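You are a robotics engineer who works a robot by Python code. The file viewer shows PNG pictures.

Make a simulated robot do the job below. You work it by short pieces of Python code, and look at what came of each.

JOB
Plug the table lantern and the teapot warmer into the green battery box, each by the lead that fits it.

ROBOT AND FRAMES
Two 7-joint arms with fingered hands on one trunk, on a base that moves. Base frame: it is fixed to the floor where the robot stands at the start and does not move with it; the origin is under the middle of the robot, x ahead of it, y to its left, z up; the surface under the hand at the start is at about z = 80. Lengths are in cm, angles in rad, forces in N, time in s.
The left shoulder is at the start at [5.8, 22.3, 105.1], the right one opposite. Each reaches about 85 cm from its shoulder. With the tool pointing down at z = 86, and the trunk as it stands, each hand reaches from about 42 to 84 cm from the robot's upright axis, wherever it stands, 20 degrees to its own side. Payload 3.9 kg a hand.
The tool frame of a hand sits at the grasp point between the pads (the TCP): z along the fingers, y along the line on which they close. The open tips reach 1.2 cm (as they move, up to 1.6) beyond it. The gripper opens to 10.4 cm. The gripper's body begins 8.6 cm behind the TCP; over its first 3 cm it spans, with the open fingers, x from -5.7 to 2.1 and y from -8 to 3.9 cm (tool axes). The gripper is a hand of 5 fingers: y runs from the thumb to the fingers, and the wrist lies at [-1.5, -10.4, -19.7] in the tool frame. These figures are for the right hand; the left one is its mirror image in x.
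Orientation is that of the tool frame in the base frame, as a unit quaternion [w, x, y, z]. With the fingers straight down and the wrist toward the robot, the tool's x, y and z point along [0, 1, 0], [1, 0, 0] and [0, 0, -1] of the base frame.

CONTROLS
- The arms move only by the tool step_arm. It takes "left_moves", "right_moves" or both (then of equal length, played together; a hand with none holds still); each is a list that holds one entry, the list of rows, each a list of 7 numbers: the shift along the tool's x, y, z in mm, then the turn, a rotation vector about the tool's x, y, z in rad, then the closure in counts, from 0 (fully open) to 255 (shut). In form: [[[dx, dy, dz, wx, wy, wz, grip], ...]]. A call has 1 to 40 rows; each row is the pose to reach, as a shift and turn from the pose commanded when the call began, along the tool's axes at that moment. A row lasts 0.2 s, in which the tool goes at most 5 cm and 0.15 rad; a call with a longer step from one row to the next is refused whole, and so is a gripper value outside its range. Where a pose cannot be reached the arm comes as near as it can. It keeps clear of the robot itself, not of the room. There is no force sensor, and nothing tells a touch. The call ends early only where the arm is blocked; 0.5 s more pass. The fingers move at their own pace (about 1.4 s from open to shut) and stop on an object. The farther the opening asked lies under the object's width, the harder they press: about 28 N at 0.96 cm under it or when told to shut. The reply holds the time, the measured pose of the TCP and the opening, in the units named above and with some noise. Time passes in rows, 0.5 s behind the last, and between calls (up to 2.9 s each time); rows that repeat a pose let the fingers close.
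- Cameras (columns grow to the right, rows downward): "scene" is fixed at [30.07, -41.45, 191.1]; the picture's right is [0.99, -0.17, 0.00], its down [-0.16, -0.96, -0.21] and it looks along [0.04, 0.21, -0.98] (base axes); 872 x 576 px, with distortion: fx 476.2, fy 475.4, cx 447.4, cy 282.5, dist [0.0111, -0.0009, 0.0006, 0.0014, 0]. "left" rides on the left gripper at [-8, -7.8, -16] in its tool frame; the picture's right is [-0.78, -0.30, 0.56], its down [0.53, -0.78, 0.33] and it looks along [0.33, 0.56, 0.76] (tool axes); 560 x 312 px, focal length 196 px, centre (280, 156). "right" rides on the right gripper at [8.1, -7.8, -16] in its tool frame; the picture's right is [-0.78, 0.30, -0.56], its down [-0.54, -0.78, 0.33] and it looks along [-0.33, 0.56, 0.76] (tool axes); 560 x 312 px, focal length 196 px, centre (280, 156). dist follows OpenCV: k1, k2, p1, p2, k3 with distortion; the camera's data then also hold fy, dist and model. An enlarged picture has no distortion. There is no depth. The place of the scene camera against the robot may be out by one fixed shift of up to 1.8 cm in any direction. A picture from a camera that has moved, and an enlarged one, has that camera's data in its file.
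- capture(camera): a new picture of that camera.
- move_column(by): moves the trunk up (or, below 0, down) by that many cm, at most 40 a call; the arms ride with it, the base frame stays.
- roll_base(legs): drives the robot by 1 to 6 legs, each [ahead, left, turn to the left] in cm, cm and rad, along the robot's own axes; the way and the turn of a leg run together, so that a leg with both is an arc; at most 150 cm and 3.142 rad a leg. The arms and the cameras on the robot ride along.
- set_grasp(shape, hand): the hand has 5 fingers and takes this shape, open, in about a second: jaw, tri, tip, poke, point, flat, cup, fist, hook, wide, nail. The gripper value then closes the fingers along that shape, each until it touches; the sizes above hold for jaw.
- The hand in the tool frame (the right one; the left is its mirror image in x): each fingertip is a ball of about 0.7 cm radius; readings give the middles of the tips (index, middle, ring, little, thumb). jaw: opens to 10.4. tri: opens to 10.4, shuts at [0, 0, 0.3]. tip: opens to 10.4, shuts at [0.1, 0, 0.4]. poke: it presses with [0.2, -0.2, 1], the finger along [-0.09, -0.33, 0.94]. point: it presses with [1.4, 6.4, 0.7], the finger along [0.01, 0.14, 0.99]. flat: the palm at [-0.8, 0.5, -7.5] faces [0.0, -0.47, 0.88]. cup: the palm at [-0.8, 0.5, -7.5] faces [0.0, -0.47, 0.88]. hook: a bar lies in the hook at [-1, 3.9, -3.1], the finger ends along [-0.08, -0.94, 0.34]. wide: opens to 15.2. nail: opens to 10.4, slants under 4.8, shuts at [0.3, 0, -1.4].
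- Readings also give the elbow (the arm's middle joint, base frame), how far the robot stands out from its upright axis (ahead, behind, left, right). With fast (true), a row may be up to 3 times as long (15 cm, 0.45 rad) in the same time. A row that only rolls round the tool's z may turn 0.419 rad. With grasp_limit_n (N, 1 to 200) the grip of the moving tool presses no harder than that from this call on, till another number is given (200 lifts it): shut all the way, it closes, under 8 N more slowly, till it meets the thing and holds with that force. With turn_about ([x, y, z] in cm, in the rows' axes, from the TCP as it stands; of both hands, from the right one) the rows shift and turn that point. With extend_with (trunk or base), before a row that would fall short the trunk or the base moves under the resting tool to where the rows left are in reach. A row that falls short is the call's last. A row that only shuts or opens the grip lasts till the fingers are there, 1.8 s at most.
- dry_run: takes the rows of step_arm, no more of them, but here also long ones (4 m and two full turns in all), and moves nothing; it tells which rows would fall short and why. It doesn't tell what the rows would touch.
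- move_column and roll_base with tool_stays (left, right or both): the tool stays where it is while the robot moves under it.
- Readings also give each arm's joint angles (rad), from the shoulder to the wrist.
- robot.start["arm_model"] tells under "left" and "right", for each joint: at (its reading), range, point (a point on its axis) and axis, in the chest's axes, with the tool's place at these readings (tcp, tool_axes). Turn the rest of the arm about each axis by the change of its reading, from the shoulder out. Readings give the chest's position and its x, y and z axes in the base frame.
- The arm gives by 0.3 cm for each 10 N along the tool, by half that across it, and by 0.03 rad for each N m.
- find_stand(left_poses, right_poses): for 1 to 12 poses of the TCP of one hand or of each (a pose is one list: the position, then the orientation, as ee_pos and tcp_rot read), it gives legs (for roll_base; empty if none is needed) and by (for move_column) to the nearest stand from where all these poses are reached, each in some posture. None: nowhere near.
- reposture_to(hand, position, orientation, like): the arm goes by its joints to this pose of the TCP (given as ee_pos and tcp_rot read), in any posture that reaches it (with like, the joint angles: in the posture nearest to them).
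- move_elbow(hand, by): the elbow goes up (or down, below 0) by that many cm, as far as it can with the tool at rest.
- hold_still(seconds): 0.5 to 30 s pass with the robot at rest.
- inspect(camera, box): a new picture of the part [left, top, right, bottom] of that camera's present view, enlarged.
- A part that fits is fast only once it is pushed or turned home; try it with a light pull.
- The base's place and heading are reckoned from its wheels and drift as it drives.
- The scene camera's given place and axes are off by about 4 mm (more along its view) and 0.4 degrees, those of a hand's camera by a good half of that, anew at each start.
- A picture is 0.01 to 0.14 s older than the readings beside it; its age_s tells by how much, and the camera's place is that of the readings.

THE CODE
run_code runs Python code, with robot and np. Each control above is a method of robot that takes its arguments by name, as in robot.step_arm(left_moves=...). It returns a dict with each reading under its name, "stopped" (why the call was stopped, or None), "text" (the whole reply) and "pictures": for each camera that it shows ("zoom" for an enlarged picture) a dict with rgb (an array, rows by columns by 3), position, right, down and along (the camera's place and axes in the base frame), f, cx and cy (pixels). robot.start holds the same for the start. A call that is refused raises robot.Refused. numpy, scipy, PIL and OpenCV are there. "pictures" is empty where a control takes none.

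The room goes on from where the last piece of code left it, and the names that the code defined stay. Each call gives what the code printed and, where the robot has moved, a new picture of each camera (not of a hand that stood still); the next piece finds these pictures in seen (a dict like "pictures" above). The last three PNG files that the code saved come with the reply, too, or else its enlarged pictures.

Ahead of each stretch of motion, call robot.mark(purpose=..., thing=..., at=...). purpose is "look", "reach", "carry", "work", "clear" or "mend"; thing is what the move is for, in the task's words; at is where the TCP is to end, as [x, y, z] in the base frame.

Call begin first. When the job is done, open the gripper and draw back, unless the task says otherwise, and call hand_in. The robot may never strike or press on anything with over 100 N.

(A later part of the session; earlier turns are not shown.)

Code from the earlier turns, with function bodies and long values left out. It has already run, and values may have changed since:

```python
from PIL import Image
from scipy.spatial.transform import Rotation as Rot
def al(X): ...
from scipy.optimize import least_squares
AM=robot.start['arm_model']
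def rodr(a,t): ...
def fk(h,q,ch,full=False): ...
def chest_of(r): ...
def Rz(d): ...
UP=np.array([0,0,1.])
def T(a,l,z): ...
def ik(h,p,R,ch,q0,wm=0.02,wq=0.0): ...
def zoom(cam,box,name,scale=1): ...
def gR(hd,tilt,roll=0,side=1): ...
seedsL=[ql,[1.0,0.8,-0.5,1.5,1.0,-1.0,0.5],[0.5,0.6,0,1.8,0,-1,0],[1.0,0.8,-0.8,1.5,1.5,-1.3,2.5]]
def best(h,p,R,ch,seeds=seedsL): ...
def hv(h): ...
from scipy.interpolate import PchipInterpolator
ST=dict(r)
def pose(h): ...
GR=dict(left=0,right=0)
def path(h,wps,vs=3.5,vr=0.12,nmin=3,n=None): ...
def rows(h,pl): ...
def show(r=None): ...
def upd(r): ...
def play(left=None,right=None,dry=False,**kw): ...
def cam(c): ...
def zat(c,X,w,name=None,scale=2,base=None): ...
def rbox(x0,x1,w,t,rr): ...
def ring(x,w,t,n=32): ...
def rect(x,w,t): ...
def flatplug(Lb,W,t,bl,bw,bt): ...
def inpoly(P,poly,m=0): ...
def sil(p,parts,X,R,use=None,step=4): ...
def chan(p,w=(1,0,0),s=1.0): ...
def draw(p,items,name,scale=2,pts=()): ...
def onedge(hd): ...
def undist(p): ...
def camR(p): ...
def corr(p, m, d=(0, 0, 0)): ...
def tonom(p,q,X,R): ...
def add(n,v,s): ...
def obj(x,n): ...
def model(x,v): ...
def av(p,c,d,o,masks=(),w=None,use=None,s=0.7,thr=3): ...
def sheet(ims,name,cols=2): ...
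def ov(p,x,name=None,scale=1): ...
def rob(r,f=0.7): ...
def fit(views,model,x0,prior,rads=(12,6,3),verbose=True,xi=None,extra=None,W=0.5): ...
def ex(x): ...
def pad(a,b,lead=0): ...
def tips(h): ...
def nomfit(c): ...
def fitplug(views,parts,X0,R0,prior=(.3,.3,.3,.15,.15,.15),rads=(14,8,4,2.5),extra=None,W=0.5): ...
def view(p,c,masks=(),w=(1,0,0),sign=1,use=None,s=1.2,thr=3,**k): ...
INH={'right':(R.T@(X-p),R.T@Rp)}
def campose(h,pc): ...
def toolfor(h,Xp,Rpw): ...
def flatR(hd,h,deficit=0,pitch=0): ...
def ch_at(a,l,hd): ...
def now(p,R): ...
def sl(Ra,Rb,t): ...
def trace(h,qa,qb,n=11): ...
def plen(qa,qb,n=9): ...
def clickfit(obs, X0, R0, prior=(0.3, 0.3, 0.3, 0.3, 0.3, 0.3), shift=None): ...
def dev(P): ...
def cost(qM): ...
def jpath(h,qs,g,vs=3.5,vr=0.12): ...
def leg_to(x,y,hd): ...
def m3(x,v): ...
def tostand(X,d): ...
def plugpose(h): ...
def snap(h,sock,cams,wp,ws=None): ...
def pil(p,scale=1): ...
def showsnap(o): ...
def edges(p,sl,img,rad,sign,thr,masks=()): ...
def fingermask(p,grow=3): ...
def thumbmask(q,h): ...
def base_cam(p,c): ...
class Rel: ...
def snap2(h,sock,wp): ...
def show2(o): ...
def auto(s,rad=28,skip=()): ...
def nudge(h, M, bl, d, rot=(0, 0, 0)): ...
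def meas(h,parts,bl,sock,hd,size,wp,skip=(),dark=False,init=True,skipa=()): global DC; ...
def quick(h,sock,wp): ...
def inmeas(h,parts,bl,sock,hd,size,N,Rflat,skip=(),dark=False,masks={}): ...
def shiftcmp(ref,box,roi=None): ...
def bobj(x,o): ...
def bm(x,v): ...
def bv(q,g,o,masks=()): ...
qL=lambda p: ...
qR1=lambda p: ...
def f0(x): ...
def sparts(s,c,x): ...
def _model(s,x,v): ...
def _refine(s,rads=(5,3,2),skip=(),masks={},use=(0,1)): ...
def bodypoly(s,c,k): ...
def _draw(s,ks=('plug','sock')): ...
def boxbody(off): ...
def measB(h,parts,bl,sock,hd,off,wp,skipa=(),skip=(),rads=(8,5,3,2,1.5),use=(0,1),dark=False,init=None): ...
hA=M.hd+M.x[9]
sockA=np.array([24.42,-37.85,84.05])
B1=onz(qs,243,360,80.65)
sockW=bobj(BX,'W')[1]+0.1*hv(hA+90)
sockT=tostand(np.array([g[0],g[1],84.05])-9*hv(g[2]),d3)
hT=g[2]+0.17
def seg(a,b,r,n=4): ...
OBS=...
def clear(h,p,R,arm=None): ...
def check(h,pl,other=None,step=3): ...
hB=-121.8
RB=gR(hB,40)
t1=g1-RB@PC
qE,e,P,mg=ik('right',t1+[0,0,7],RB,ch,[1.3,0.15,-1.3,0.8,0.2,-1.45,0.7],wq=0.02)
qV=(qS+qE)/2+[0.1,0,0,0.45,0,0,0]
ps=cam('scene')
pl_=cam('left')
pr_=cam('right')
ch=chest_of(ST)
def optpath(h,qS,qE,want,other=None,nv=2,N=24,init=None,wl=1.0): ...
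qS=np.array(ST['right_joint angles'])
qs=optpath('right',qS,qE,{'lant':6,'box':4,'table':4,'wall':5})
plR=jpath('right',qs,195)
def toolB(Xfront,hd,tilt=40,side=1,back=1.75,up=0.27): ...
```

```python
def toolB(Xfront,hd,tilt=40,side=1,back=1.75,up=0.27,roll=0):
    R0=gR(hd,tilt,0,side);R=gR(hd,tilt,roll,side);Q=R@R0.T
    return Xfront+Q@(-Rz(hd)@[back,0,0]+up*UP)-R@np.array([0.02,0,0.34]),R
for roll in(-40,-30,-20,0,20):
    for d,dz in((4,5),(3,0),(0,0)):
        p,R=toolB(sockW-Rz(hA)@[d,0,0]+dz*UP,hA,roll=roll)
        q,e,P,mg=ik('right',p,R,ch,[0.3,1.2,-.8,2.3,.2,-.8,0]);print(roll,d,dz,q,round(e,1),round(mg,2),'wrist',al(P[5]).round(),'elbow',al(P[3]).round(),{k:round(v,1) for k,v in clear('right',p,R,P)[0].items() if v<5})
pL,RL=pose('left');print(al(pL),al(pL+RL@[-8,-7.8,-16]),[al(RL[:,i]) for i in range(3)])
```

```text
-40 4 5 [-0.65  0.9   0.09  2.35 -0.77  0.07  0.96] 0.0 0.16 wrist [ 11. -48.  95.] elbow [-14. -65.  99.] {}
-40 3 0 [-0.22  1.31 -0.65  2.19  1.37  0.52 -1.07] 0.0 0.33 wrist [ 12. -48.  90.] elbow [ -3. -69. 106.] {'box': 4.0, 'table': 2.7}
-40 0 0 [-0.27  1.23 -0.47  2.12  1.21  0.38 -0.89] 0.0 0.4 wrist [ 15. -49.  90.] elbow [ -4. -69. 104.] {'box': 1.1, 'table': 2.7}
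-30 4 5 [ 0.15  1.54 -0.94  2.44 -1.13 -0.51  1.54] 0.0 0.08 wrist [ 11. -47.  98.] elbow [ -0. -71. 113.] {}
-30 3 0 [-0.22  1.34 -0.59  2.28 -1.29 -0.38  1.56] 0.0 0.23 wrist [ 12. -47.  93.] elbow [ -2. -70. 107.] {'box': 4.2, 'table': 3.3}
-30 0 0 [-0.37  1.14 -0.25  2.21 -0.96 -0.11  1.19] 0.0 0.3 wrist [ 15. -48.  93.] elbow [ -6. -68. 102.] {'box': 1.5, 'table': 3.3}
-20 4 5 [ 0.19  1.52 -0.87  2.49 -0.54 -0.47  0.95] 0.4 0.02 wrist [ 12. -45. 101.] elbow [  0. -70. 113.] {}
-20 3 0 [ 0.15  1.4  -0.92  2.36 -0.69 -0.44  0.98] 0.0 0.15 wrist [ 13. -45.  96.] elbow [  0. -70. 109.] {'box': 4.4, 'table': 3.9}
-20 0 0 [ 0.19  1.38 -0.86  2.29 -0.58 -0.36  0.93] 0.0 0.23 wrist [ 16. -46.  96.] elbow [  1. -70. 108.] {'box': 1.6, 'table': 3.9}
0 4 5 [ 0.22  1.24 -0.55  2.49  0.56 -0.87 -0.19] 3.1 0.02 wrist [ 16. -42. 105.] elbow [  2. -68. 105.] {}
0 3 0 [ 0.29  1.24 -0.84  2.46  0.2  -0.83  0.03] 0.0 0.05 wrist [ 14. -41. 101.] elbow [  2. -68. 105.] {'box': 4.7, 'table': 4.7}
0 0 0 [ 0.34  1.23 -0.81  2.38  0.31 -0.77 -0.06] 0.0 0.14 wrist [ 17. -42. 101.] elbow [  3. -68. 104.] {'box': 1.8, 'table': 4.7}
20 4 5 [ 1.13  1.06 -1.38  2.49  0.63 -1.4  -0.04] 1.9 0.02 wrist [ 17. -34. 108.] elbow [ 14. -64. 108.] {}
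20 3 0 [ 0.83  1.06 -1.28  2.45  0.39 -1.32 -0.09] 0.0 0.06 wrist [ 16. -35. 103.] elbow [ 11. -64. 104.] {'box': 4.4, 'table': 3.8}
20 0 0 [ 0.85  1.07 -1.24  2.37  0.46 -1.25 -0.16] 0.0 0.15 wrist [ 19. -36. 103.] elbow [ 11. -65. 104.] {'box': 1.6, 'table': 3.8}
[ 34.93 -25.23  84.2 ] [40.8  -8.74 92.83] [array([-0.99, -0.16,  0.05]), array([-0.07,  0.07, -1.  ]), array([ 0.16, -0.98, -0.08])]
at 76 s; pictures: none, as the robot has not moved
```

```python
qL=np.array(ST['left_joint angles'])
_,_,P,_=fk('left',qL,ch,True);print([al(x).round() for x in P])
_,_,P,_=fk('right',qS,ch,True);print([al(x).round() for x in P])
for a_,l_,z_ in((20,-6,93),(24,-6,93),(22,-3,90),(20,-10,92),(24,0,94),(20,5,90),(18,15,90)):
  for yaw in(-20,0,20):
    p=T(a_,l_,z_);R=Rz(yaw)@RL
    q,e,P,mg=ik('left',p,R,ch,qL,wq=0.01);c=p+R@[-8,-7.8,-16];d=sockW-c;dA=Rz(-hA)@d;dt=R.T@d;dc_=np.array([[-0.78,-0.30,0.56],[0.53,-0.78,0.33],[0.33,0.56,0.76]])@dt
    print((a_,l_,z_),yaw,q,round(e,1),round(mg,2),'cam',al(c).round(),'dist %.0f ang %.0f'%(np.linalg.norm(d),np.degrees(np.arctan2(-dA[1],dA[0]))),'px',(np.array([280,156])+196*dc_[:2]/dc_[2]).round(),{k:round(v,1) for k,v in clear('left',p,R,P)[0].items() if v<4})
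```

```text
[array([ -9.,  -1., 116.]), array([-10.,   6., 116.]), array([ -1.,  10., 115.]), array([ 21.,  17., 113.]), array([ 26.,  10., 107.]), array([31., -7., 96.]), array([ 31., -11.,  93.])]
[array([ -6., -31., 116.]), array([ -5., -38., 116.]), array([ -2., -48., 116.]), array([  6., -69., 115.]), array([ 15., -71., 114.]), array([ 36., -71., 109.]), array([ 37., -67., 106.])]
(20, -6, 93) -20 [ 1.4   1.08 -1.69  2.11  2.12 -0.89  2.  ] 0.0 0.41 cam [ 31.   7. 102.] dist 47 ang 69 px [434. 145.] {}
(20, -6, 93) 0 [ 1.44  1.2  -1.81  2.33  1.77 -0.58  2.5 ] 0.0 0.19 cam [ 26.  10. 102.] dist 50 ang 62 px [385. 178.] {}
(20, -6, 93) 20 [ 0.18  0.95 -0.48  2.49  1.15 -1.05  2.98] 1.1 0.02 cam [ 20.  12. 102.] dist 52 ang 56 px [341. 199.] {}
(24, -6, 93) -20 [ 1.39  0.99 -1.64  1.96  2.16 -0.96  1.96] 0.0 0.55 cam [ 35.   7. 102.] dist 47 ang 74 px [413. 157.] {'warm': 3.1}
(24, -6, 93) 0 [ 1.48  1.11 -1.81  2.2   1.89 -0.6   2.41] 0.0 0.32 cam [ 30.  10. 102.] dist 50 ang 67 px [367. 184.] {}
(24, -6, 93) 20 [ 0.29  0.86 -0.5   2.41  1.14 -1.12  2.98] 0.1 0.02 cam [ 24.  12. 102.] dist 51 ang 60 px [325. 203.] {}
(22, -3, 90) -20 [ 1.31  1.08 -1.65  1.97  2.16 -0.95  1.84] 0.0 0.54 cam [33. 10. 99.] dist 49 ang 71 px [437. 168.] {}
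(22, -3, 90) 0 [ 1.35  1.22 -1.78  2.19  1.92 -0.6   2.24] 0.0 0.32 cam [28. 13. 99.] dist 52 ang 65 px [383. 197.] {}
(22, -3, 90) 20 [ 0.46  1.21 -0.89  2.4   1.19 -0.69  2.98] 0.1 0.02 cam [22. 15. 99.] dist 54 ang 59 px [336. 217.] {}
(20, -10, 92) -20 [ 1.41  0.96 -1.74  2.11  2.04 -0.79  2.11] 0.0 0.4 cam [ 31.   3. 101.] dist 43 ang 68 px [433. 142.] {}
(20, -10, 92) 0 [ 1.34  1.06 -1.74  2.33  1.52 -0.57  2.77] 0.0 0.18 cam [ 26.   6. 101.] dist 46 ang 62 px [387. 174.] {}
(20, -10, 92) 20 [ 0.14  0.66 -0.48  2.49  0.95 -1.27  2.98] 1.0 0.02 cam [ 20.   8. 101.] dist 48 ang 54 px [345. 196.] {}
(24, 0, 94) -20 [ 1.39  1.12 -1.61  1.91  2.24 -1.09  1.81] 0.0 0.6 cam [ 35.  13. 103.] dist 53 ang 74 px [418. 161.] {}
(24, 0, 94) 0 [ 1.42  1.28 -1.7   2.14  2.08 -0.76  2.16] 0.0 0.37 cam [ 30.  16. 103.] dist 56 ang 68 px [368. 189.] {}
(24, 0, 94) 20 [ 1.36  1.37 -1.7   2.37  1.51 -0.52  2.88] 0.1 0.13 cam [ 24.  18. 103.] dist 57 ang 62 px [322. 208.] {}
(20, 5, 90) -20 [ 1.29  1.27 -1.64  1.93  2.25 -1.09  1.62] 0.0 0.59 cam [31. 18. 99.] dist 56 ang 69 px [455. 172.] {}
(20, 5, 90) 0 [ 1.27  1.44 -1.7   2.13  2.16 -0.76  1.87] 0.0 0.38 cam [26. 21. 99.] dist 60 ang 64 px [393. 204.] {}
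(20, 5, 90) 20 [ 1.22  1.55 -1.75  2.34  1.77 -0.43  2.4 ] 0.0 0.17 cam [20. 23. 99.] dist 62 ang 59 px [340. 224.] {}
(18, 15, 90) -20 [ 1.31  1.43 -1.66  1.76  2.33 -1.3   1.36] 0.0 0.53 cam [29. 28. 99.] dist 66 ang 68 px [470. 178.] {}
(18, 15, 90) 0 [ 1.31  1.61 -1.74  1.95  2.36 -1.    1.53] 0.0 0.5 cam [24. 31. 99.] dist 70 ang 64 px [400. 211.] {}
(18, 15, 90) 20 [ 1.33  1.77 -1.84  2.15  2.29 -0.66  1.76] 0.0 0.36 cam [18. 33. 99.] dist 72 ang 59 px [342. 232.] {}
at 76 s; pictures: none, as the robot has not moved
```

```python
pL,RL=pose('left');fA=Rz(hA)@[1,0,0];lA=Rz(hA)@[0,1,0]
pPark=T(20,-5,93)
e1=pL+0.3*fA
plL=[(pL+0.15*fA,RL,255),(e1,RL,255),(e1,RL,212)]
_p=pose;
def path_from(h,p0,R0,g0,wps,**k):
    global pose
    old=pose;g=GR[h]
    pose=lambda hh:(p0,R0);GR[h]=g0
    try: return path(h,wps,**k)
    finally: pose=old;GR[h]=g
plL+=path_from('left',e1,RL,212,[(e1+3*lA-0.3*fA+0.2*UP,RL),(e1+8*lA-4*fA+3*UP,RL),(pPark,RL)],vs=3.0)
print(len(plL));check('left',plL);play(left=plL,dry=True)
wp=[toolB(T(57,-32,87),hB+2),toolB(T(51,-26,92),-108),toolB(T(38,-23,92),-78,roll=-5),toolB(T(31,-30,90),-52,roll=-12),toolB(sockW-3*fA,hA,roll=-15)]
plC=path_from('right',t1,RB,255,wp)
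_q=ST['right_joint angles'];ST['right_joint angles']=list(qE);check('right',plC,[(pPark,RL)]);ST['right_joint angles']=_q
```

```text
15
   0 [ 35. -25.  84.] [ 1.54  0.28 -2.1   1.58  2.17 -0.24  2.39] 0.0 elbow [ 21.  17. 112.]
   3 [ 35. -25.  84.] [ 1.48  0.32 -2.02  1.57  2.05 -0.31  2.44] 0.0 elbow [ 20.  18. 111.]
   6 [ 34. -17.  87.] [ 1.45  0.57 -1.9   1.73  1.97 -0.44  2.42] 0.0 elbow [ 17.  25. 111.]
   9 [ 30. -11.  90.] [ 1.44  0.84 -1.81  1.95  1.9  -0.54  2.43] 0.0 elbow [ 11.  32. 111.]
   12 [23. -6. 92.] [ 1.39  1.13 -1.74  2.22  1.82 -0.61  2.45] 0.0 elbow [  3.  36. 112.]
   14 [20. -5. 93.] [ 1.34  1.23 -1.69  2.32  1.79 -0.63  2.45] 0.0 elbow [ -1.  38. 112.]
left {'box': (1.3, 3), 'warm': (-1.7, 9), 'lant': (27.7, 1), 'table': (0.6, 2), 'rail': (33.9, 4), 'wall': (61.4, 1)} other hand 99
every row is in reach
left fingertips at the last pose, as now bent (base frame): [[16.7, -11.9, 92.1], [17.1, -5.6, 93.7], [15.7, -4.6, 94.1], [14.7, -4.0, 94.4], [16.9, -12.0, 93.8]]
   0 [ 59. -32.  82.] [ 1.25  0.04 -1.31  0.58  0.24 -1.41  0.73] 0.0 elbow [ 25. -34. 104.]
   3 [ 56. -28.  90.] [ 1.31  0.18 -1.32  1.03  0.3  -1.68  0.7 ] 0.0 elbow [ 26. -39. 106.]
   6 [ 48. -23.  93.] [ 1.35  0.28 -1.43  1.53  0.39 -1.82  0.77] 0.0 elbow [ 26. -42. 108.]
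   9 [ 38. -21.  93.] [ 1.4   0.43 -1.61  2.06  0.39 -1.82  0.89] 0.0 elbow [ 26. -47. 109.]
   12 [ 31. -26.  92.] [ 1.36  0.78 -1.76  2.49  0.12 -1.58  0.84] 0.0 elbow [ 21. -57. 109.]
   15 [ 29. -32.  88.] [ 1.09  1.33 -1.77  2.49 -0.31 -0.78  0.77] 1.0 elbow [  6. -68. 111.]
   17 [ 29. -34.  85.] [ 0.94  1.42 -1.71  2.4  -0.55 -0.55  0.91] 0.0 elbow [  3. -70. 111.]
right {'box': (2.7, 1), 'warm': (6.0, 1), 'lant': (11.2, 0), 'table': (2.3, 0), 'rail': (13.9, 0), 'wall': (9.0, 17)} other hand 4.5
at 76 s; pictures: scene
```

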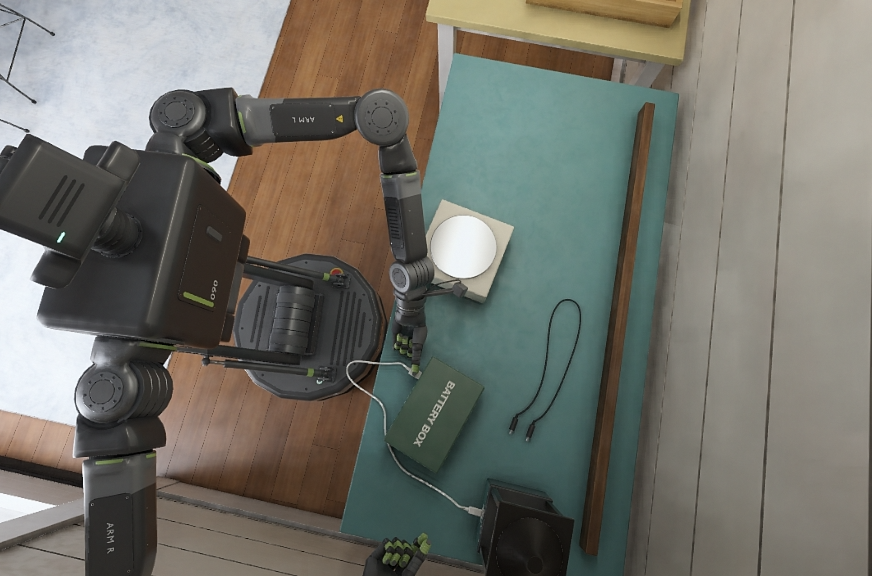

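```python
plL=[(pL+0.15*fA,RL,255),(e1,RL,255),(e1,RL,212)]
plL+=path_from('left',e1,RL,212,[(e1+2.6*lA-0.3*fA+0.25*UP,RL),(T(31.5,-18.5,88.5),RL),(T(25,-12,92),RL),(pPark,RL)],vs=2.8)
print(len(plL));check('left',plL,step=1)
for p_,R_,g in plL[:8]: print(Rz(-hA)@(p_-pL),g)
```

```text
16
   0 [ 35. -25.  84.] [ 1.54  0.28 -2.1   1.58  2.17 -0.24  2.39] 0.0 elbow [ 21.  17. 112.]
   1 [ 35. -25.  84.] [ 1.52  0.29 -2.07  1.57  2.13 -0.26  2.42] 0.0 elbow [ 21.  17. 112.]
   2 [ 35. -25.  84.] [ 1.51  0.29 -2.06  1.57  2.09 -0.27  2.44] 0.0 elbow [ 21.  17. 111.]
   3 [ 35. -25.  84.] [ 1.48  0.32 -2.02  1.57  2.05 -0.31  2.45] 0.0 elbow [ 20.  18. 111.]
   4 [ 36. -23.  84.] [ 1.46  0.38 -1.97  1.59  2.03 -0.36  2.42] 0.0 elbow [ 20.  20. 110.]
   5 [ 35. -21.  85.] [ 1.48  0.45 -1.97  1.67  1.98 -0.36  2.47] 0.0 elbow [ 19.  22. 111.]
   6 [ 33. -20.  87.] [ 1.53  0.51 -1.99  1.78  1.92 -0.35  2.55] 0.0 elbow [ 18.  24. 112.]
   7 [ 31. -18.  89.] [ 1.57  0.58 -2.01  1.88  1.86 -0.34  2.61] 0.0 elbow [ 17.  25. 114.]
   8 [ 30. -17.  90.] [ 1.59  0.65 -2.01  1.97  1.8  -0.35  2.66] 0.0 elbow [ 15.  27. 114.]
   9 [ 28. -15.  91.] [ 1.6   0.74 -2.    2.05  1.75 -0.38  2.7 ] 0.0 elbow [ 13.  29. 115.]
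   10 [ 26. -13.  92.] [ 1.59  0.83 -1.97  2.13  1.72 -0.42  2.71] 0.0 elbow [ 11.  31. 114.]
   11 [ 24. -11.  92.] [ 1.56  0.92 -1.93  2.19  1.71 -0.46  2.68] 0.0 elbow [  9.  33. 114.]
   12 [23. -9. 93.] [ 1.53  1.02 -1.89  2.24  1.72 -0.51  2.62] 0.0 elbow [  6.  35. 114.]
   13 [21. -7. 93.] [ 1.49  1.13 -1.85  2.29  1.76 -0.56  2.54] 0.0 elbow [  3.  36. 113.]
   14 [20. -6. 93.] [ 1.44  1.2  -1.8   2.31  1.8  -0.59  2.47] 0.0 elbow [  0.  37. 113.]
   15 [20. -5. 93.] [ 1.41  1.23 -1.77  2.32  1.81 -0.61  2.44] 0.0 elbow [ -1.  38. 113.]
left {'box': (1.3, 3), 'warm': (1.0, 5), 'lant': (27.7, 1), 'table': (0.6, 2), 'rail': (34.1, 4), 'wall': (61.4, 1)} other hand 99
[ 0.15 -0.    0.  ] 255
[0.3 0.  0. ] 255
[0.3 0.  0. ] 212
[0.34 0.74 0.02] 212.0
[0.02 2.57 0.24] 212.0
[-1.61  3.79  1.29] 212.0
[-3.64  4.6   3.04] 212.0
[-5.72  5.48  4.49] 212.0
at 76 s; pictures: none, as the robot has not moved
```

```python
Rp=rodr(fA,np.radians(6))@RL
print(al(pL+RL@[1.5,-10.4,-19.7]),al(pL+Rp@[1.5,-10.4,-19.7]))
plL=[(pL+0.15*fA,RL,255),(e1,RL,255),(e1,RL,212)]
plL+=path_from('left',e1,RL,212,[(e1+2.3*lA-0.5*fA+0.25*UP,rodr(fA,np.radians(3))@RL),(T(31,-19.3,88.3),Rp),(T(25,-12,92),rodr(fA,np.radians(4))@RL),(pPark,RL)],vs=2.8)
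print(len(plL));check('left',plL,step=5)
for p_,R_,g in plL[:8]: print(Rz(-hA)@(p_-pL),g)
play(left=plL,dry=True)
```

```text
[31.02 -6.83 96.23] [30.6  -8.11 97.86]
16
   0 [ 35. -25.  84.] [ 1.54  0.28 -2.1   1.58  2.17 -0.24  2.39] 0.0 elbow [ 21.  17. 112.]
   5 [ 34. -21.  86.] [ 1.62  0.39 -2.12  1.72  1.93 -0.28  2.61] 0.1 elbow [ 20.  20. 115.]
   10 [ 26. -13.  92.] [ 1.97  0.62 -2.41  2.16  1.92 -0.13  2.67] 0.1 elbow [ 15.  27. 124.]
   15 [20. -5. 93.] [ 1.65  1.2  -2.05  2.32  1.88 -0.52  2.39] 0.0 elbow [  1.  37. 115.]
left {'box': (1.3, 1), 'warm': (2.1, 4), 'lant': (27.7, 1), 'table': (0.6, 2), 'rail': (34.5, 3), 'wall': (61.4, 1)} other hand 99
[ 0.15 -0.    0.  ] 255
[0.3 0.  0. ] 255
[0.3 0.  0. ] 212
[0.25 0.72 0.02] 212.0
[-0.3   2.42  0.28] 212.0
[-2.08  3.39  1.45] 212.0
[-4.25  3.9   3.17] 212.0
[-6.3   4.76  4.51] 212.0
every row is in reach
left fingertips at the last pose, as now bent (base frame): [[16.7, -11.9, 92.1], [17.1, -5.6, 93.7], [15.7, -4.6, 94.1], [14.7, -4.0, 94.4], [16.9, -12.0, 93.8]]
at 76 s; pictures: scene
```

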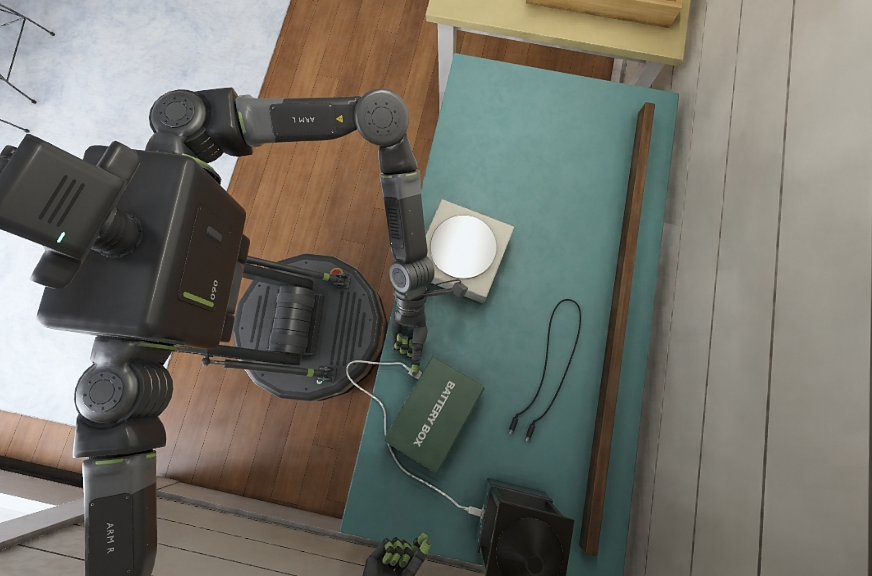

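```python
robot.mark(purpose='clear',thing='white lead plug in the battery box',at=[float(x) for x in pPark])
r=play(left=plL)
zl=zat('left',(sockW+sockA)/2,100,'l.png',2)
zs=zoom('scene',[330,320,510,490],'s.png')
```

```text
left rows 16 err [-0.13  0.39  0.26] [-0.21  0.36 -0.31]
["left joints allow a turn about the tool's z of: [0.175, -1.571]"]
clock 80.4; stopped None; 
left [16.69, -11.53, 93.26] [-0.094, 0.058, 0.731, -0.673] open 1.84 idx [0.0, 1.51, 0.4] th [-0.03, -1.67, 0.31] 
   q [1.85, 1.164, -2.274, 2.318, 2.016, -0.443, 2.283] elbow [  1.23  36.97 118.  ]
right [21.01, -67.44, 96.03] [-0.613, 0.648, -0.391, 0.227] open 2.13 idx [-0.09, 1.76, 0.38] th [0.04, -1.87, 0.27] 
   q [1.606, 1.389, -1.768, 1.29, -0.703, 1.168, -1.201] elbow [  5.77 -68.95 115.35]
at 80 s; pictures: scene, left, l.png, s.png
```

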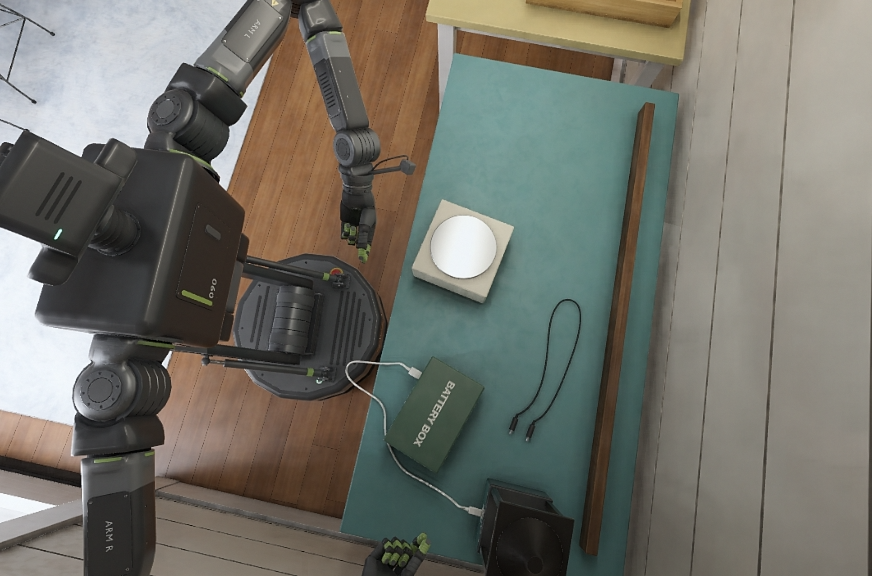

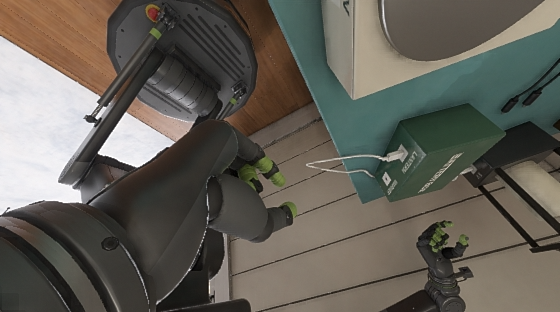

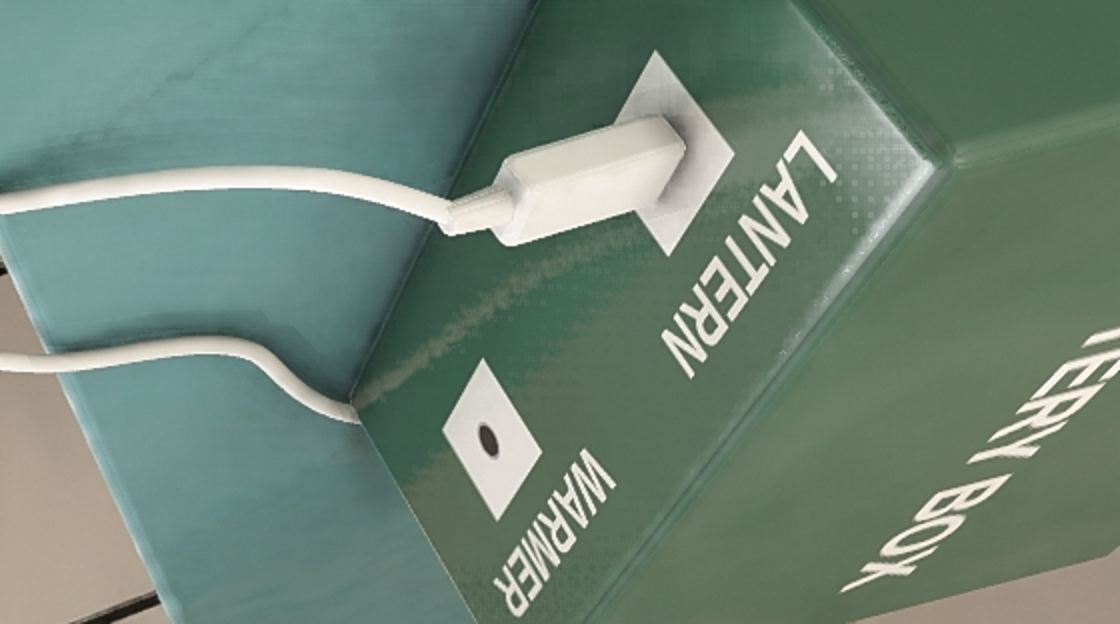

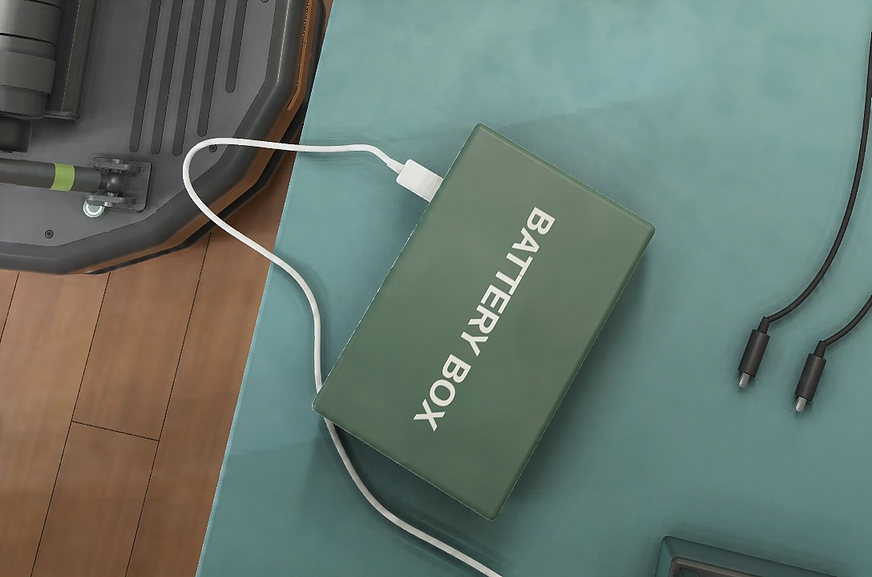

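```python
ch=chest_of(ST);qS=np.array(ST['right_joint angles'])
qs=optpath('right',qS,qE,{'lant':6.5,'box':5,'table':4,'wall':5},init=qs[1:3])
plR=jpath('right',qs,195,vs=4.0,vr=0.135)
# blend the end onto the exact pre-grasp pose
pe,Re=t1+6*UP,RB;dp=pe-plR[-1][0];dr=Rot.from_matrix(Re@plR[-1][1].T).as_rotvec();N=len(plR)
plR=[(p+dp*(k+1)/N,Rot.from_rotvec(dr*(k+1)/N).as_matrix()@R,200+(195-200)*(k+1)/N) for k,(p,R,g) in enumerate(plR)]
print(N,dp,dr);check('right',plR);play(right=plR,dry=True)
```

```text
29 [ 0.13 -0.06 -1.04] [ 0. -0.  0.]
   0 [ 44. -54.  96.] [ 1.57  1.38 -1.73  1.3  -0.7   1.15 -1.17] 0.0 elbow [  6. -69. 115.]
   3 [ 47. -44.  97.] [ 1.45  1.32 -1.63  1.54 -0.6   0.82 -0.82] 0.0 elbow [  8. -68. 114.]
   6 [ 50. -36.  99.] [ 1.39  1.23 -1.58  1.69 -0.52  0.47 -0.49] 0.0 elbow [ 10. -67. 113.]
   9 [ 54. -33. 100.] [ 1.41  1.12 -1.63  1.72 -0.44  0.11 -0.2 ] 0.0 elbow [ 13. -65. 113.]
   12 [ 58. -33. 100.] [ 1.46  0.97 -1.68  1.67 -0.21 -0.24 -0.09] 0.0 elbow [ 17. -62. 113.]
   15 [ 62. -32.  99.] [ 1.42  0.8  -1.6   1.58  0.02 -0.59 -0.03] 0.0 elbow [ 21. -57. 111.]
   18 [ 63. -31.  97.] [ 1.35  0.6  -1.46  1.45  0.13 -0.91  0.09] 0.0 elbow [ 23. -52. 109.]
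   21 [ 63. -30.  94.] [ 1.3   0.42 -1.35  1.26  0.16 -1.17  0.26] 0.0 elbow [ 25. -46. 107.]
   24 [ 62. -31.  91.] [ 1.29  0.25 -1.27  1.    0.18 -1.37  0.45] 0.0 elbow [ 26. -41. 106.]
   27 [ 59. -32.  88.] [ 1.29  0.1  -1.23  0.72  0.21 -1.51  0.64] 0.0 elbow [ 26. -36. 106.]
   28 [ 59. -32.  87.] [ 1.29  0.09 -1.23  0.7   0.21 -1.52  0.66] 0.0 elbow [ 26. -36. 106.]
right {'box': (4.3, 14), 'warm': (8.0, 26), 'lant': (6.2, 11), 'table': (7.3, 28), 'rail': (14.6, 25), 'wall': (9.7, 0)} other hand 99
right hand would fall short: row 25, 26, 27, 28, 29 (row 25: the arm is stretched; short by 0.6 cm and 2.793 rad; another posture of the arm reaches the last pose; with extend_with the robot looks for a place from which the rows are in reach)
right fingertips at the last pose, as now bent (base frame): [[44.8, -52.1, 86.9], [44.4, -48.8, 91.3], [43.6, -49.2, 93.0], [43.3, -49.5, 94.3], [41.7, -50.1, 87.0]]
at 80 s; pictures: scene
```

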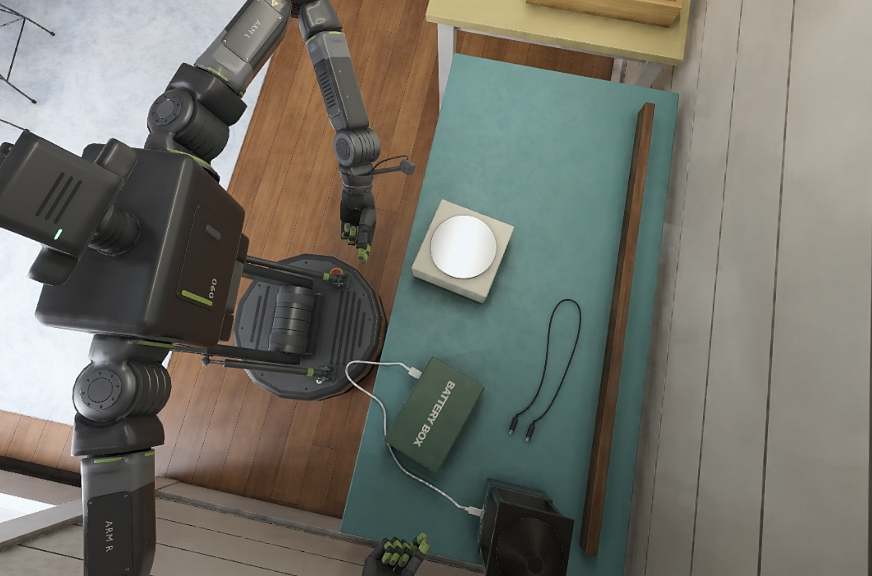

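```python
def dry(h,pl):
    t=robot.dry_run(**{h+'_moves':[rows(h,pl)]})['text'].split('\n')[0];return t
def mk(qs,vs=4.0,vr=0.14,pe=t1+6*UP,Re=RB,g0=200,g1_=195):
    pl=jpath('right',qs,195,vs=vs,vr=vr)
    dp=pe-pl[-1][0];dr=Rot.from_matrix(Re@pl[-1][1].T).as_rotvec();N=len(pl)
    return [(p+dp*(k+1)/N,Rot.from_rotvec(dr*(k+1)/N).as_matrix()@R,g0+(g1_-g0)*(k+1)/N) for k,(p,R,g) in enumerate(pl)]
print(qs)
for d3_ in(-0.3,-0.15,0,0.15,0.3):
  for d5 in(-0.4,0,0.4):
    q2=qs.copy();q2[1,4]+=d5;q2[1,6]-=d5;q2[2,4]+=d5/2;q2[2,6]-=d5/2
    p_,R_=fk('right',q2[1],ch)
    if d3_:
        s=q2[1].copy();s[2]+=d3_;s[0]-=d3_*0.9;q2[1]=s
    pl=mk(q2);print(d3_,d5,len(pl),dry('right',pl+[(t1+3*UP,RB,195),(t1,RB,195)])[:150])
```

```text
[[ 1.61  1.39 -1.77  1.29 -0.7   1.17 -1.2 ]
 [ 1.48  1.14 -1.7   1.73 -0.3   0.17 -0.38]
 [ 1.39  0.63 -1.51  1.49  0.14 -0.89  0.09]
 [ 1.32  0.11 -1.28  0.74  0.27 -1.55  0.68]]
-0.3 -0.4 29 right hand would fall short: row 25, 26, 27, 28, 29, 30, 31 (row 25: the arm is stretched; short by 0.9 cm and 2.915 rad; another posture of the arm r
-0.3 0 28 right hand would fall short: row 25, 26, 27, 28, 29, 30 (row 25: the arm is stretched; short by 0.6 cm and 2.635 rad; another posture of the arm reach
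-0.3 0.4 29 right hand would fall short: row 25, 26, 27, 28, 29, 30, 31 (row 25: the arm is stretched; short by 0.5 cm and 2.688 rad; another posture of the arm r
-0.15 -0.4 29 right hand would fall short: row 25, 26, 27, 28, 29, 30, 31 (row 25: the arm is stretched; short by 0.8 cm and 2.915 rad; another posture of the arm r
-0.15 0 28 right hand would fall short: row 25, 26, 27, 28, 29, 30 (row 25: the arm is stretched; short by 0.6 cm and 2.635 rad; another posture of the arm reach
-0.15 0.4 29 right hand would fall short: row 25, 26, 27, 28, 29, 30, 31 (row 25: the arm is stretched; short by 0.5 cm and 2.688 rad; another posture of the arm r
0 -0.4 29 right hand would fall short: row 25, 26, 27, 28, 29, 30, 31 (row 25: joint 4 at its end (1 is at the shoulder); short by 0.8 cm and 2.915 rad; another
0 0 29 right hand would fall short: row 26, 27, 28, 29, 30, 31 (row 26: the arm is stretched; short by 0.6 cm and 2.635 rad; another posture of the arm reach
0 0.4 30 right hand would fall short: row 26, 27, 28, 29, 30, 31, 32 (row 26: joint 4 at its end (1 is at the shoulder); short by 0.4 cm and 2.67 rad; another 
0.15 -0.4 29 right hand would fall short: row 26, 27, 28, 29, 30, 31 (row 26: the arm is stretched; short by 0.8 cm and 2.723 rad; another posture of the arm reach
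0.15 0 29 right hand would fall short: row 26, 27, 28, 29, 30, 31 (row 26: the arm is stretched; short by 0.6 cm and 2.635 rad; another posture of the arm reach
0.15 0.4 30 right hand would fall short: row 26, 27, 28, 29, 30, 31, 32 (row 26: the arm is stretched; short by 0.4 cm and 2.705 rad; another posture of the arm r
0.3 -0.4 29 right hand would fall short: row 26, 27, 28, 29, 30, 31 (row 26: the arm is stretched; short by 0.8 cm and 2.74 rad; another posture of the arm reache
0.3 0 29 right hand would fall short: row 26, 27, 28, 29, 30, 31 (row 26: joint 4 at its end (1 is at the shoulder); short by 0.6 cm and 2.653 rad; another pos
0.3 0.4 30 right hand would fall short: row 27, 28, 29, 30, 31, 32 (row 27: the arm is stretched; short by 0.5 cm and 2.548 rad; another posture of the arm reach
at 80 s; pictures: scene
```

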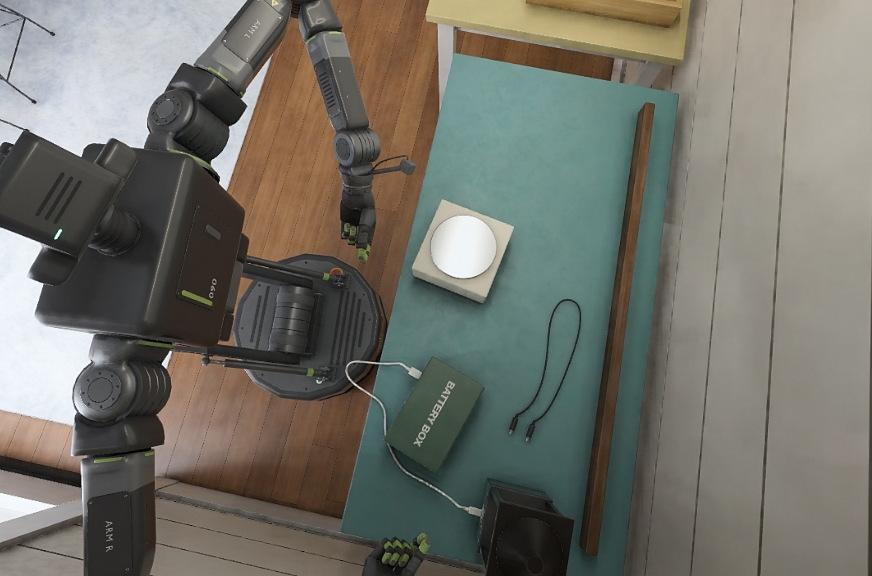

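```python
rw=np.array(rows('right',plR));print(np.round(rw[20:,3:6],2),np.linalg.norm(rw[20:,3:6],axis=1))
def rows(h,pl):
    p0,R0=pose(h);out=[];prev=np.zeros(3)
    for p,R,g in pl:
        v=Rot.from_matrix(R0.T@R).as_rotvec();n=np.linalg.norm(v)
        if n>2:
            v2=v*(n-2*np.pi)/n
            if np.linalg.norm(v2-prev)<np.linalg.norm(v-prev): v=v2
        prev=v;out.append([float(x) for x in np.r_[R0.T@(p-p0)*10,v]]+[int(round(g))])
    return out
print(dry('right',plR+[(t1+3*UP,RB,195),(t1,RB,195)]))
```

```text
[[ 1.44  1.52  1.59]
 [ 1.53  1.61  1.63]
 [ 1.63  1.7   1.67]
 [ 1.73  1.79  1.7 ]
 [-1.84 -1.88 -1.71]
 [-1.81 -1.82 -1.59]
 [-1.78 -1.75 -1.46]
 [-1.77 -1.7  -1.36]
 [-1.76 -1.68 -1.33]] [2.62 2.76 2.89 3.01 3.14 3.02 2.89 2.8  2.77]
every row is in reach
at 80 s; pictures: scene
```

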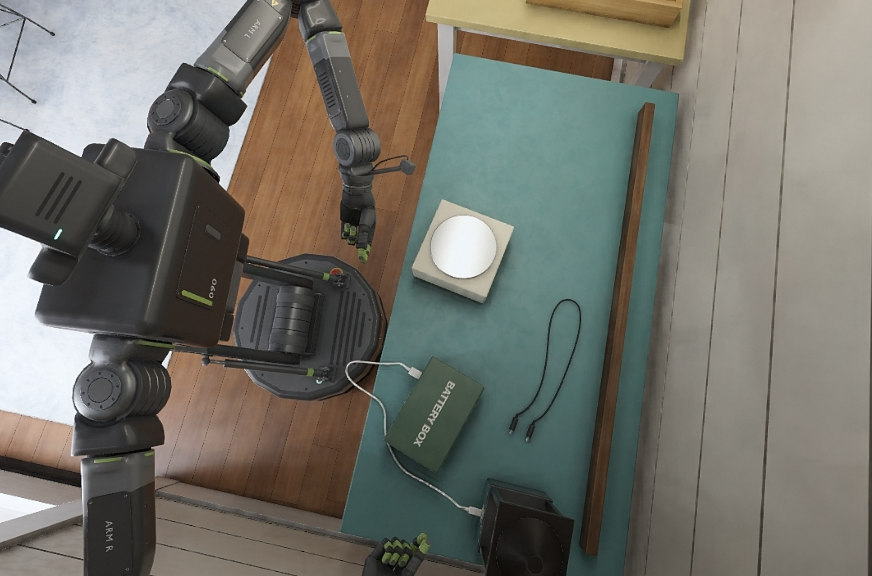

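```python
wp=[toolB(T(57,-32,87),hB+2),toolB(T(51,-26,92),-108),toolB(T(40,-23,91.5),-80,roll=-7),toolB(T(33,-27,90),-58,roll=-18),toolB(sockW-3*fA+2.5*UP+1.5*lA,hA-4,roll=-20),toolB(sockW-2.5*fA,hA,roll=-20),toolB(sockW,hA,roll=-20)]
print(dry('right',plR+[(t1,RB,195)]+[(p,R,255) for p,R in wp]))
plC=path_from('right',t1,RB,255,wp[:-1])
_q=ST['right_joint angles'];ST['right_joint angles']=list(qE);check('right',plC,[pose('left')],step=2);ST['right_joint angles']=_q
```

```text
right hand would fall short: row 35 (row 35: joint 4 at its end (1 is at the shoulder); short by 7.3 cm and 0.262 rad; another posture of the arm reaches the last pose; with extend_with the robot looks for a place from which the rows are in reach)
   0 [ 59. -32.  82.] [ 1.25  0.03 -1.31  0.55  0.24 -1.4   0.73] 0.0 elbow [ 25. -34. 105.]
   2 [ 57. -30.  88.] [ 1.3   0.13 -1.31  0.84  0.28 -1.59  0.7 ] 0.0 elbow [ 26. -37. 106.]
   4 [ 53. -26.  92.] [ 1.33  0.21 -1.34  1.2   0.34 -1.76  0.71] 0.0 elbow [ 26. -40. 107.]
   6 [ 48. -23.  92.] [ 1.34  0.29 -1.43  1.54  0.38 -1.81  0.77] 0.0 elbow [ 26. -42. 107.]
   8 [ 42. -21.  92.] [ 1.35  0.4  -1.55  1.9   0.35 -1.8   0.85] 0.0 elbow [ 26. -46. 108.]
   10 [ 37. -22.  92.] [ 1.34  0.56 -1.65  2.21  0.22 -1.72  0.88] 0.0 elbow [ 24. -51. 108.]
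   12 [ 33. -25.  91.] [ 1.23  0.81 -1.72  2.44 -0.06 -1.5   0.86] 0.0 elbow [ 19. -58. 107.]
   14 [ 30. -29.  89.] [ 1.07  1.19 -1.75  2.49 -0.37 -0.98  0.88] 0.9 elbow [  9. -66. 108.]
   16 [ 29. -34.  85.] [ 0.91  1.43 -1.69  2.38 -0.73 -0.54  1.12] 0.0 elbow [  3. -69. 111.]
   17 [ 29. -35.  85.] [ 0.87  1.43 -1.66  2.34 -0.81 -0.5   1.19] 0.0 elbow [  3. -69. 111.]
right {'box': (2.7, 1), 'warm': (6.0, 1), 'lant': (11.2, 0), 'table': (2.3, 0), 'rail': (13.9, 0), 'wall': (9.0, 17)} other hand 5.1
at 80 s; pictures: scene
```

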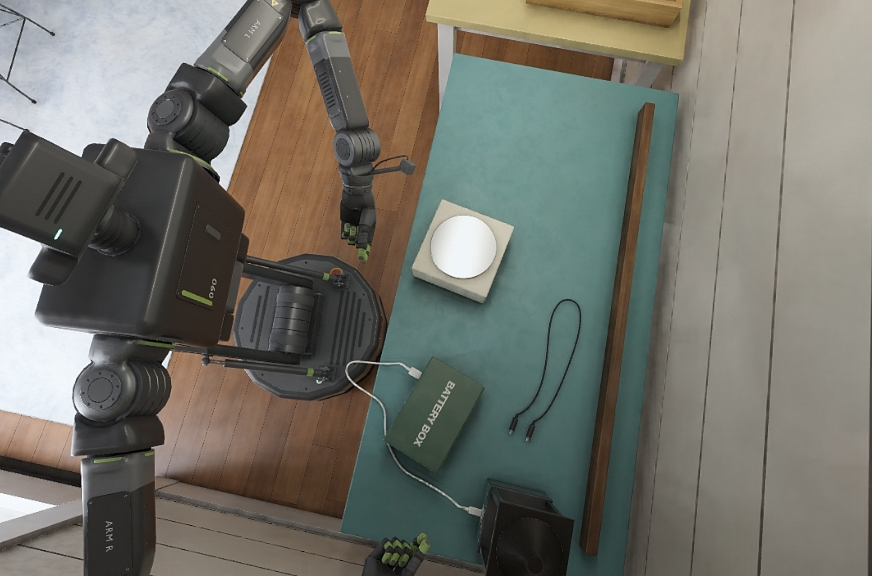

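```python
robot.mark(purpose='reach',thing='black lead, first plug',at=[float(x) for x in t1])
r=play(right=plR)
zr=zat('right',B1,120,'r.png',2)
zs=zat('scene',B1,145,'s.png')
zl=zat('left',B1+2*UP,100,'l.png',2)
```

```text
right rows 29 err [ 0.04 -0.02  0.08] [-0.14  0.11  0.06]
["right joints allow a turn about the tool's z of: [0.349, -1.047]"]
clock 87.4; stopped None; 
left [16.8, -11.35, 93.15] [-0.095, 0.058, 0.731, -0.673] open 1.84 idx [0.0, 1.51, 0.4] th [-0.03, -1.67, 0.31] 
   q [1.857, 1.164, -2.276, 2.321, 2.014, -0.443, 2.286] elbow [  1.36  37.16 118.  ]
right [43.28, -50.97, 87.27] [0.167, 0.82, 0.457, -0.3] open 2.27 idx [0.0, 1.98, 0.48] th [-0.1, -1.98, 0.27] 
   q [1.257, 0.091, -1.122, 0.726, 0.113, -1.545, 0.623] elbow [ 25.61 -35.91 105.13]
at 87 s; pictures: scene, right, r.png, s.png, l.png
```

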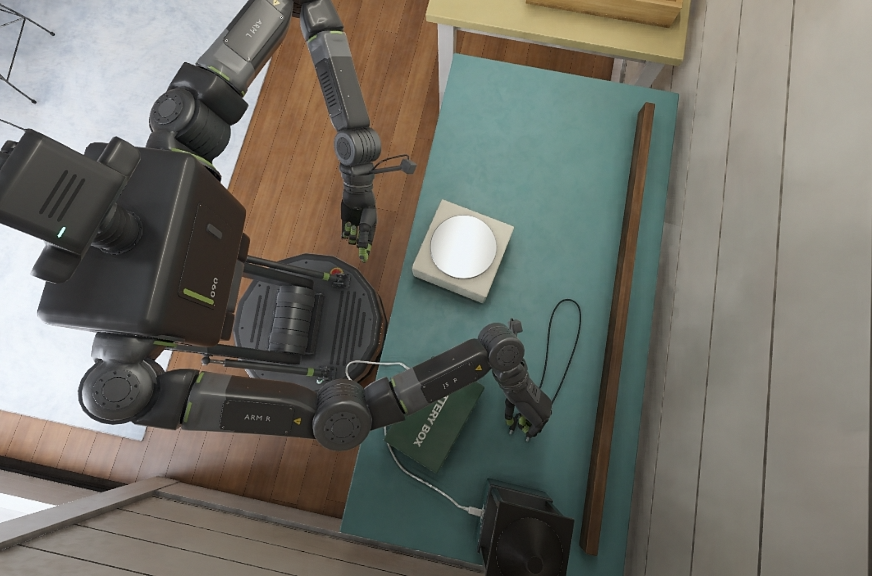

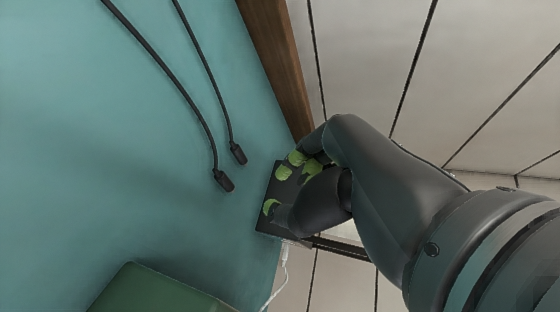

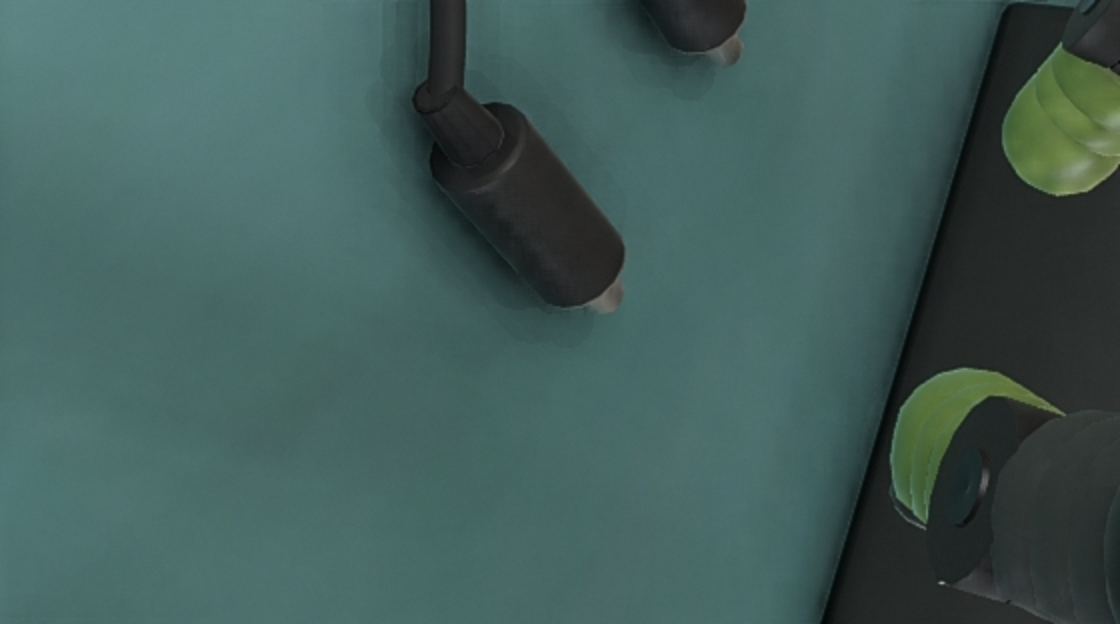

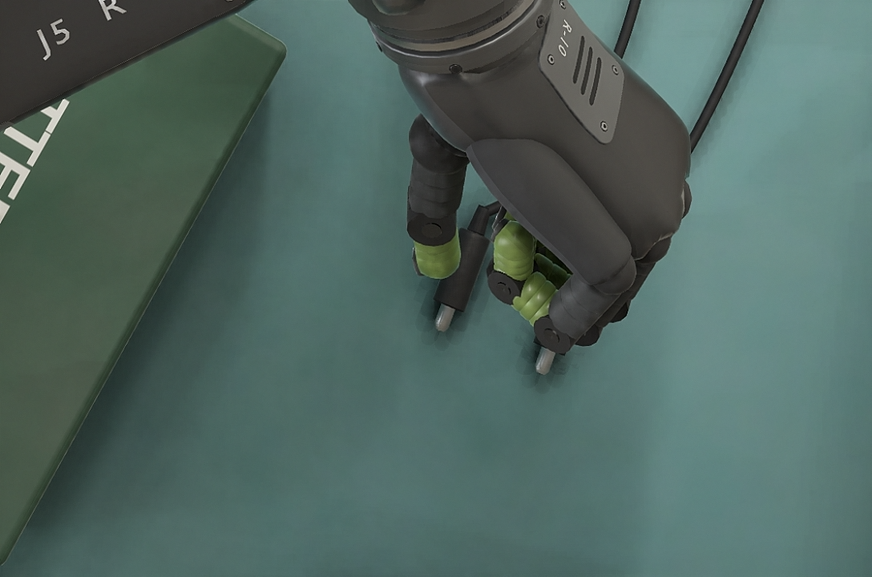

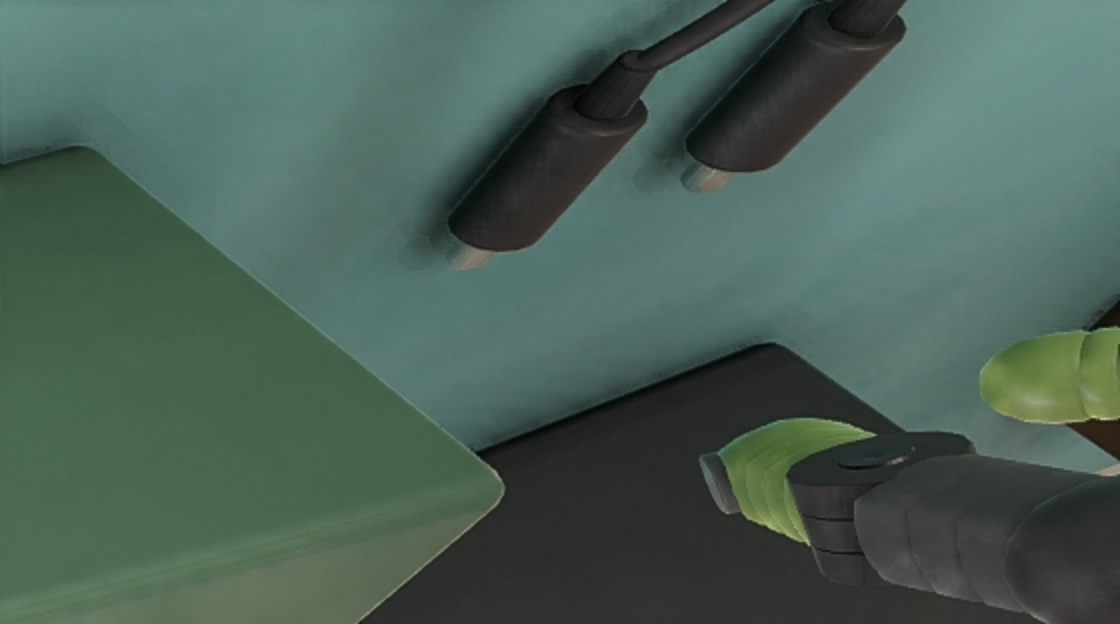

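```python
def plugB(L=2.8,D=1.13,pl=0.95,pd=0.55,sl_=0.95):
    body=np.vstack([ring(0,D-.1,D-.1),ring(-.06,D,D),ring(-L+.06,D,D),ring(-L,D-.1,D-.1)])
    pin=np.vstack([ring(0,pd,pd,20),ring(pl-.2,pd,pd,20),ring(pl,pd-.25,pd-.25,20)])
    rel=np.vstack([ring(-L,.62,.62,20),ring(-L-sl_,.46,.46,20)])
    return [body,pin,rel]
PLB=plugB()
Nn={'right':zat('right',B1+Rz(hB)@[-1,0,0],94),'left':zat('left',B1+Rz(hB)@[-1,0,0],94),'scene':zat('scene',B1,145)}
INH['right']=(RB.T@(B1-pose('right')[0]),RB.T@Rz(hB))
ims=[draw(base_cam(Nn[c],c),[(PLB,B1,Rz(hB))]+tips('right'),'o%d.png'%(i+1),2 if c!='scene' else 1) for i,c in enumerate(Nn)]
```

```text
at 87 s; pictures: o1.png, o2.png, o3.png
```

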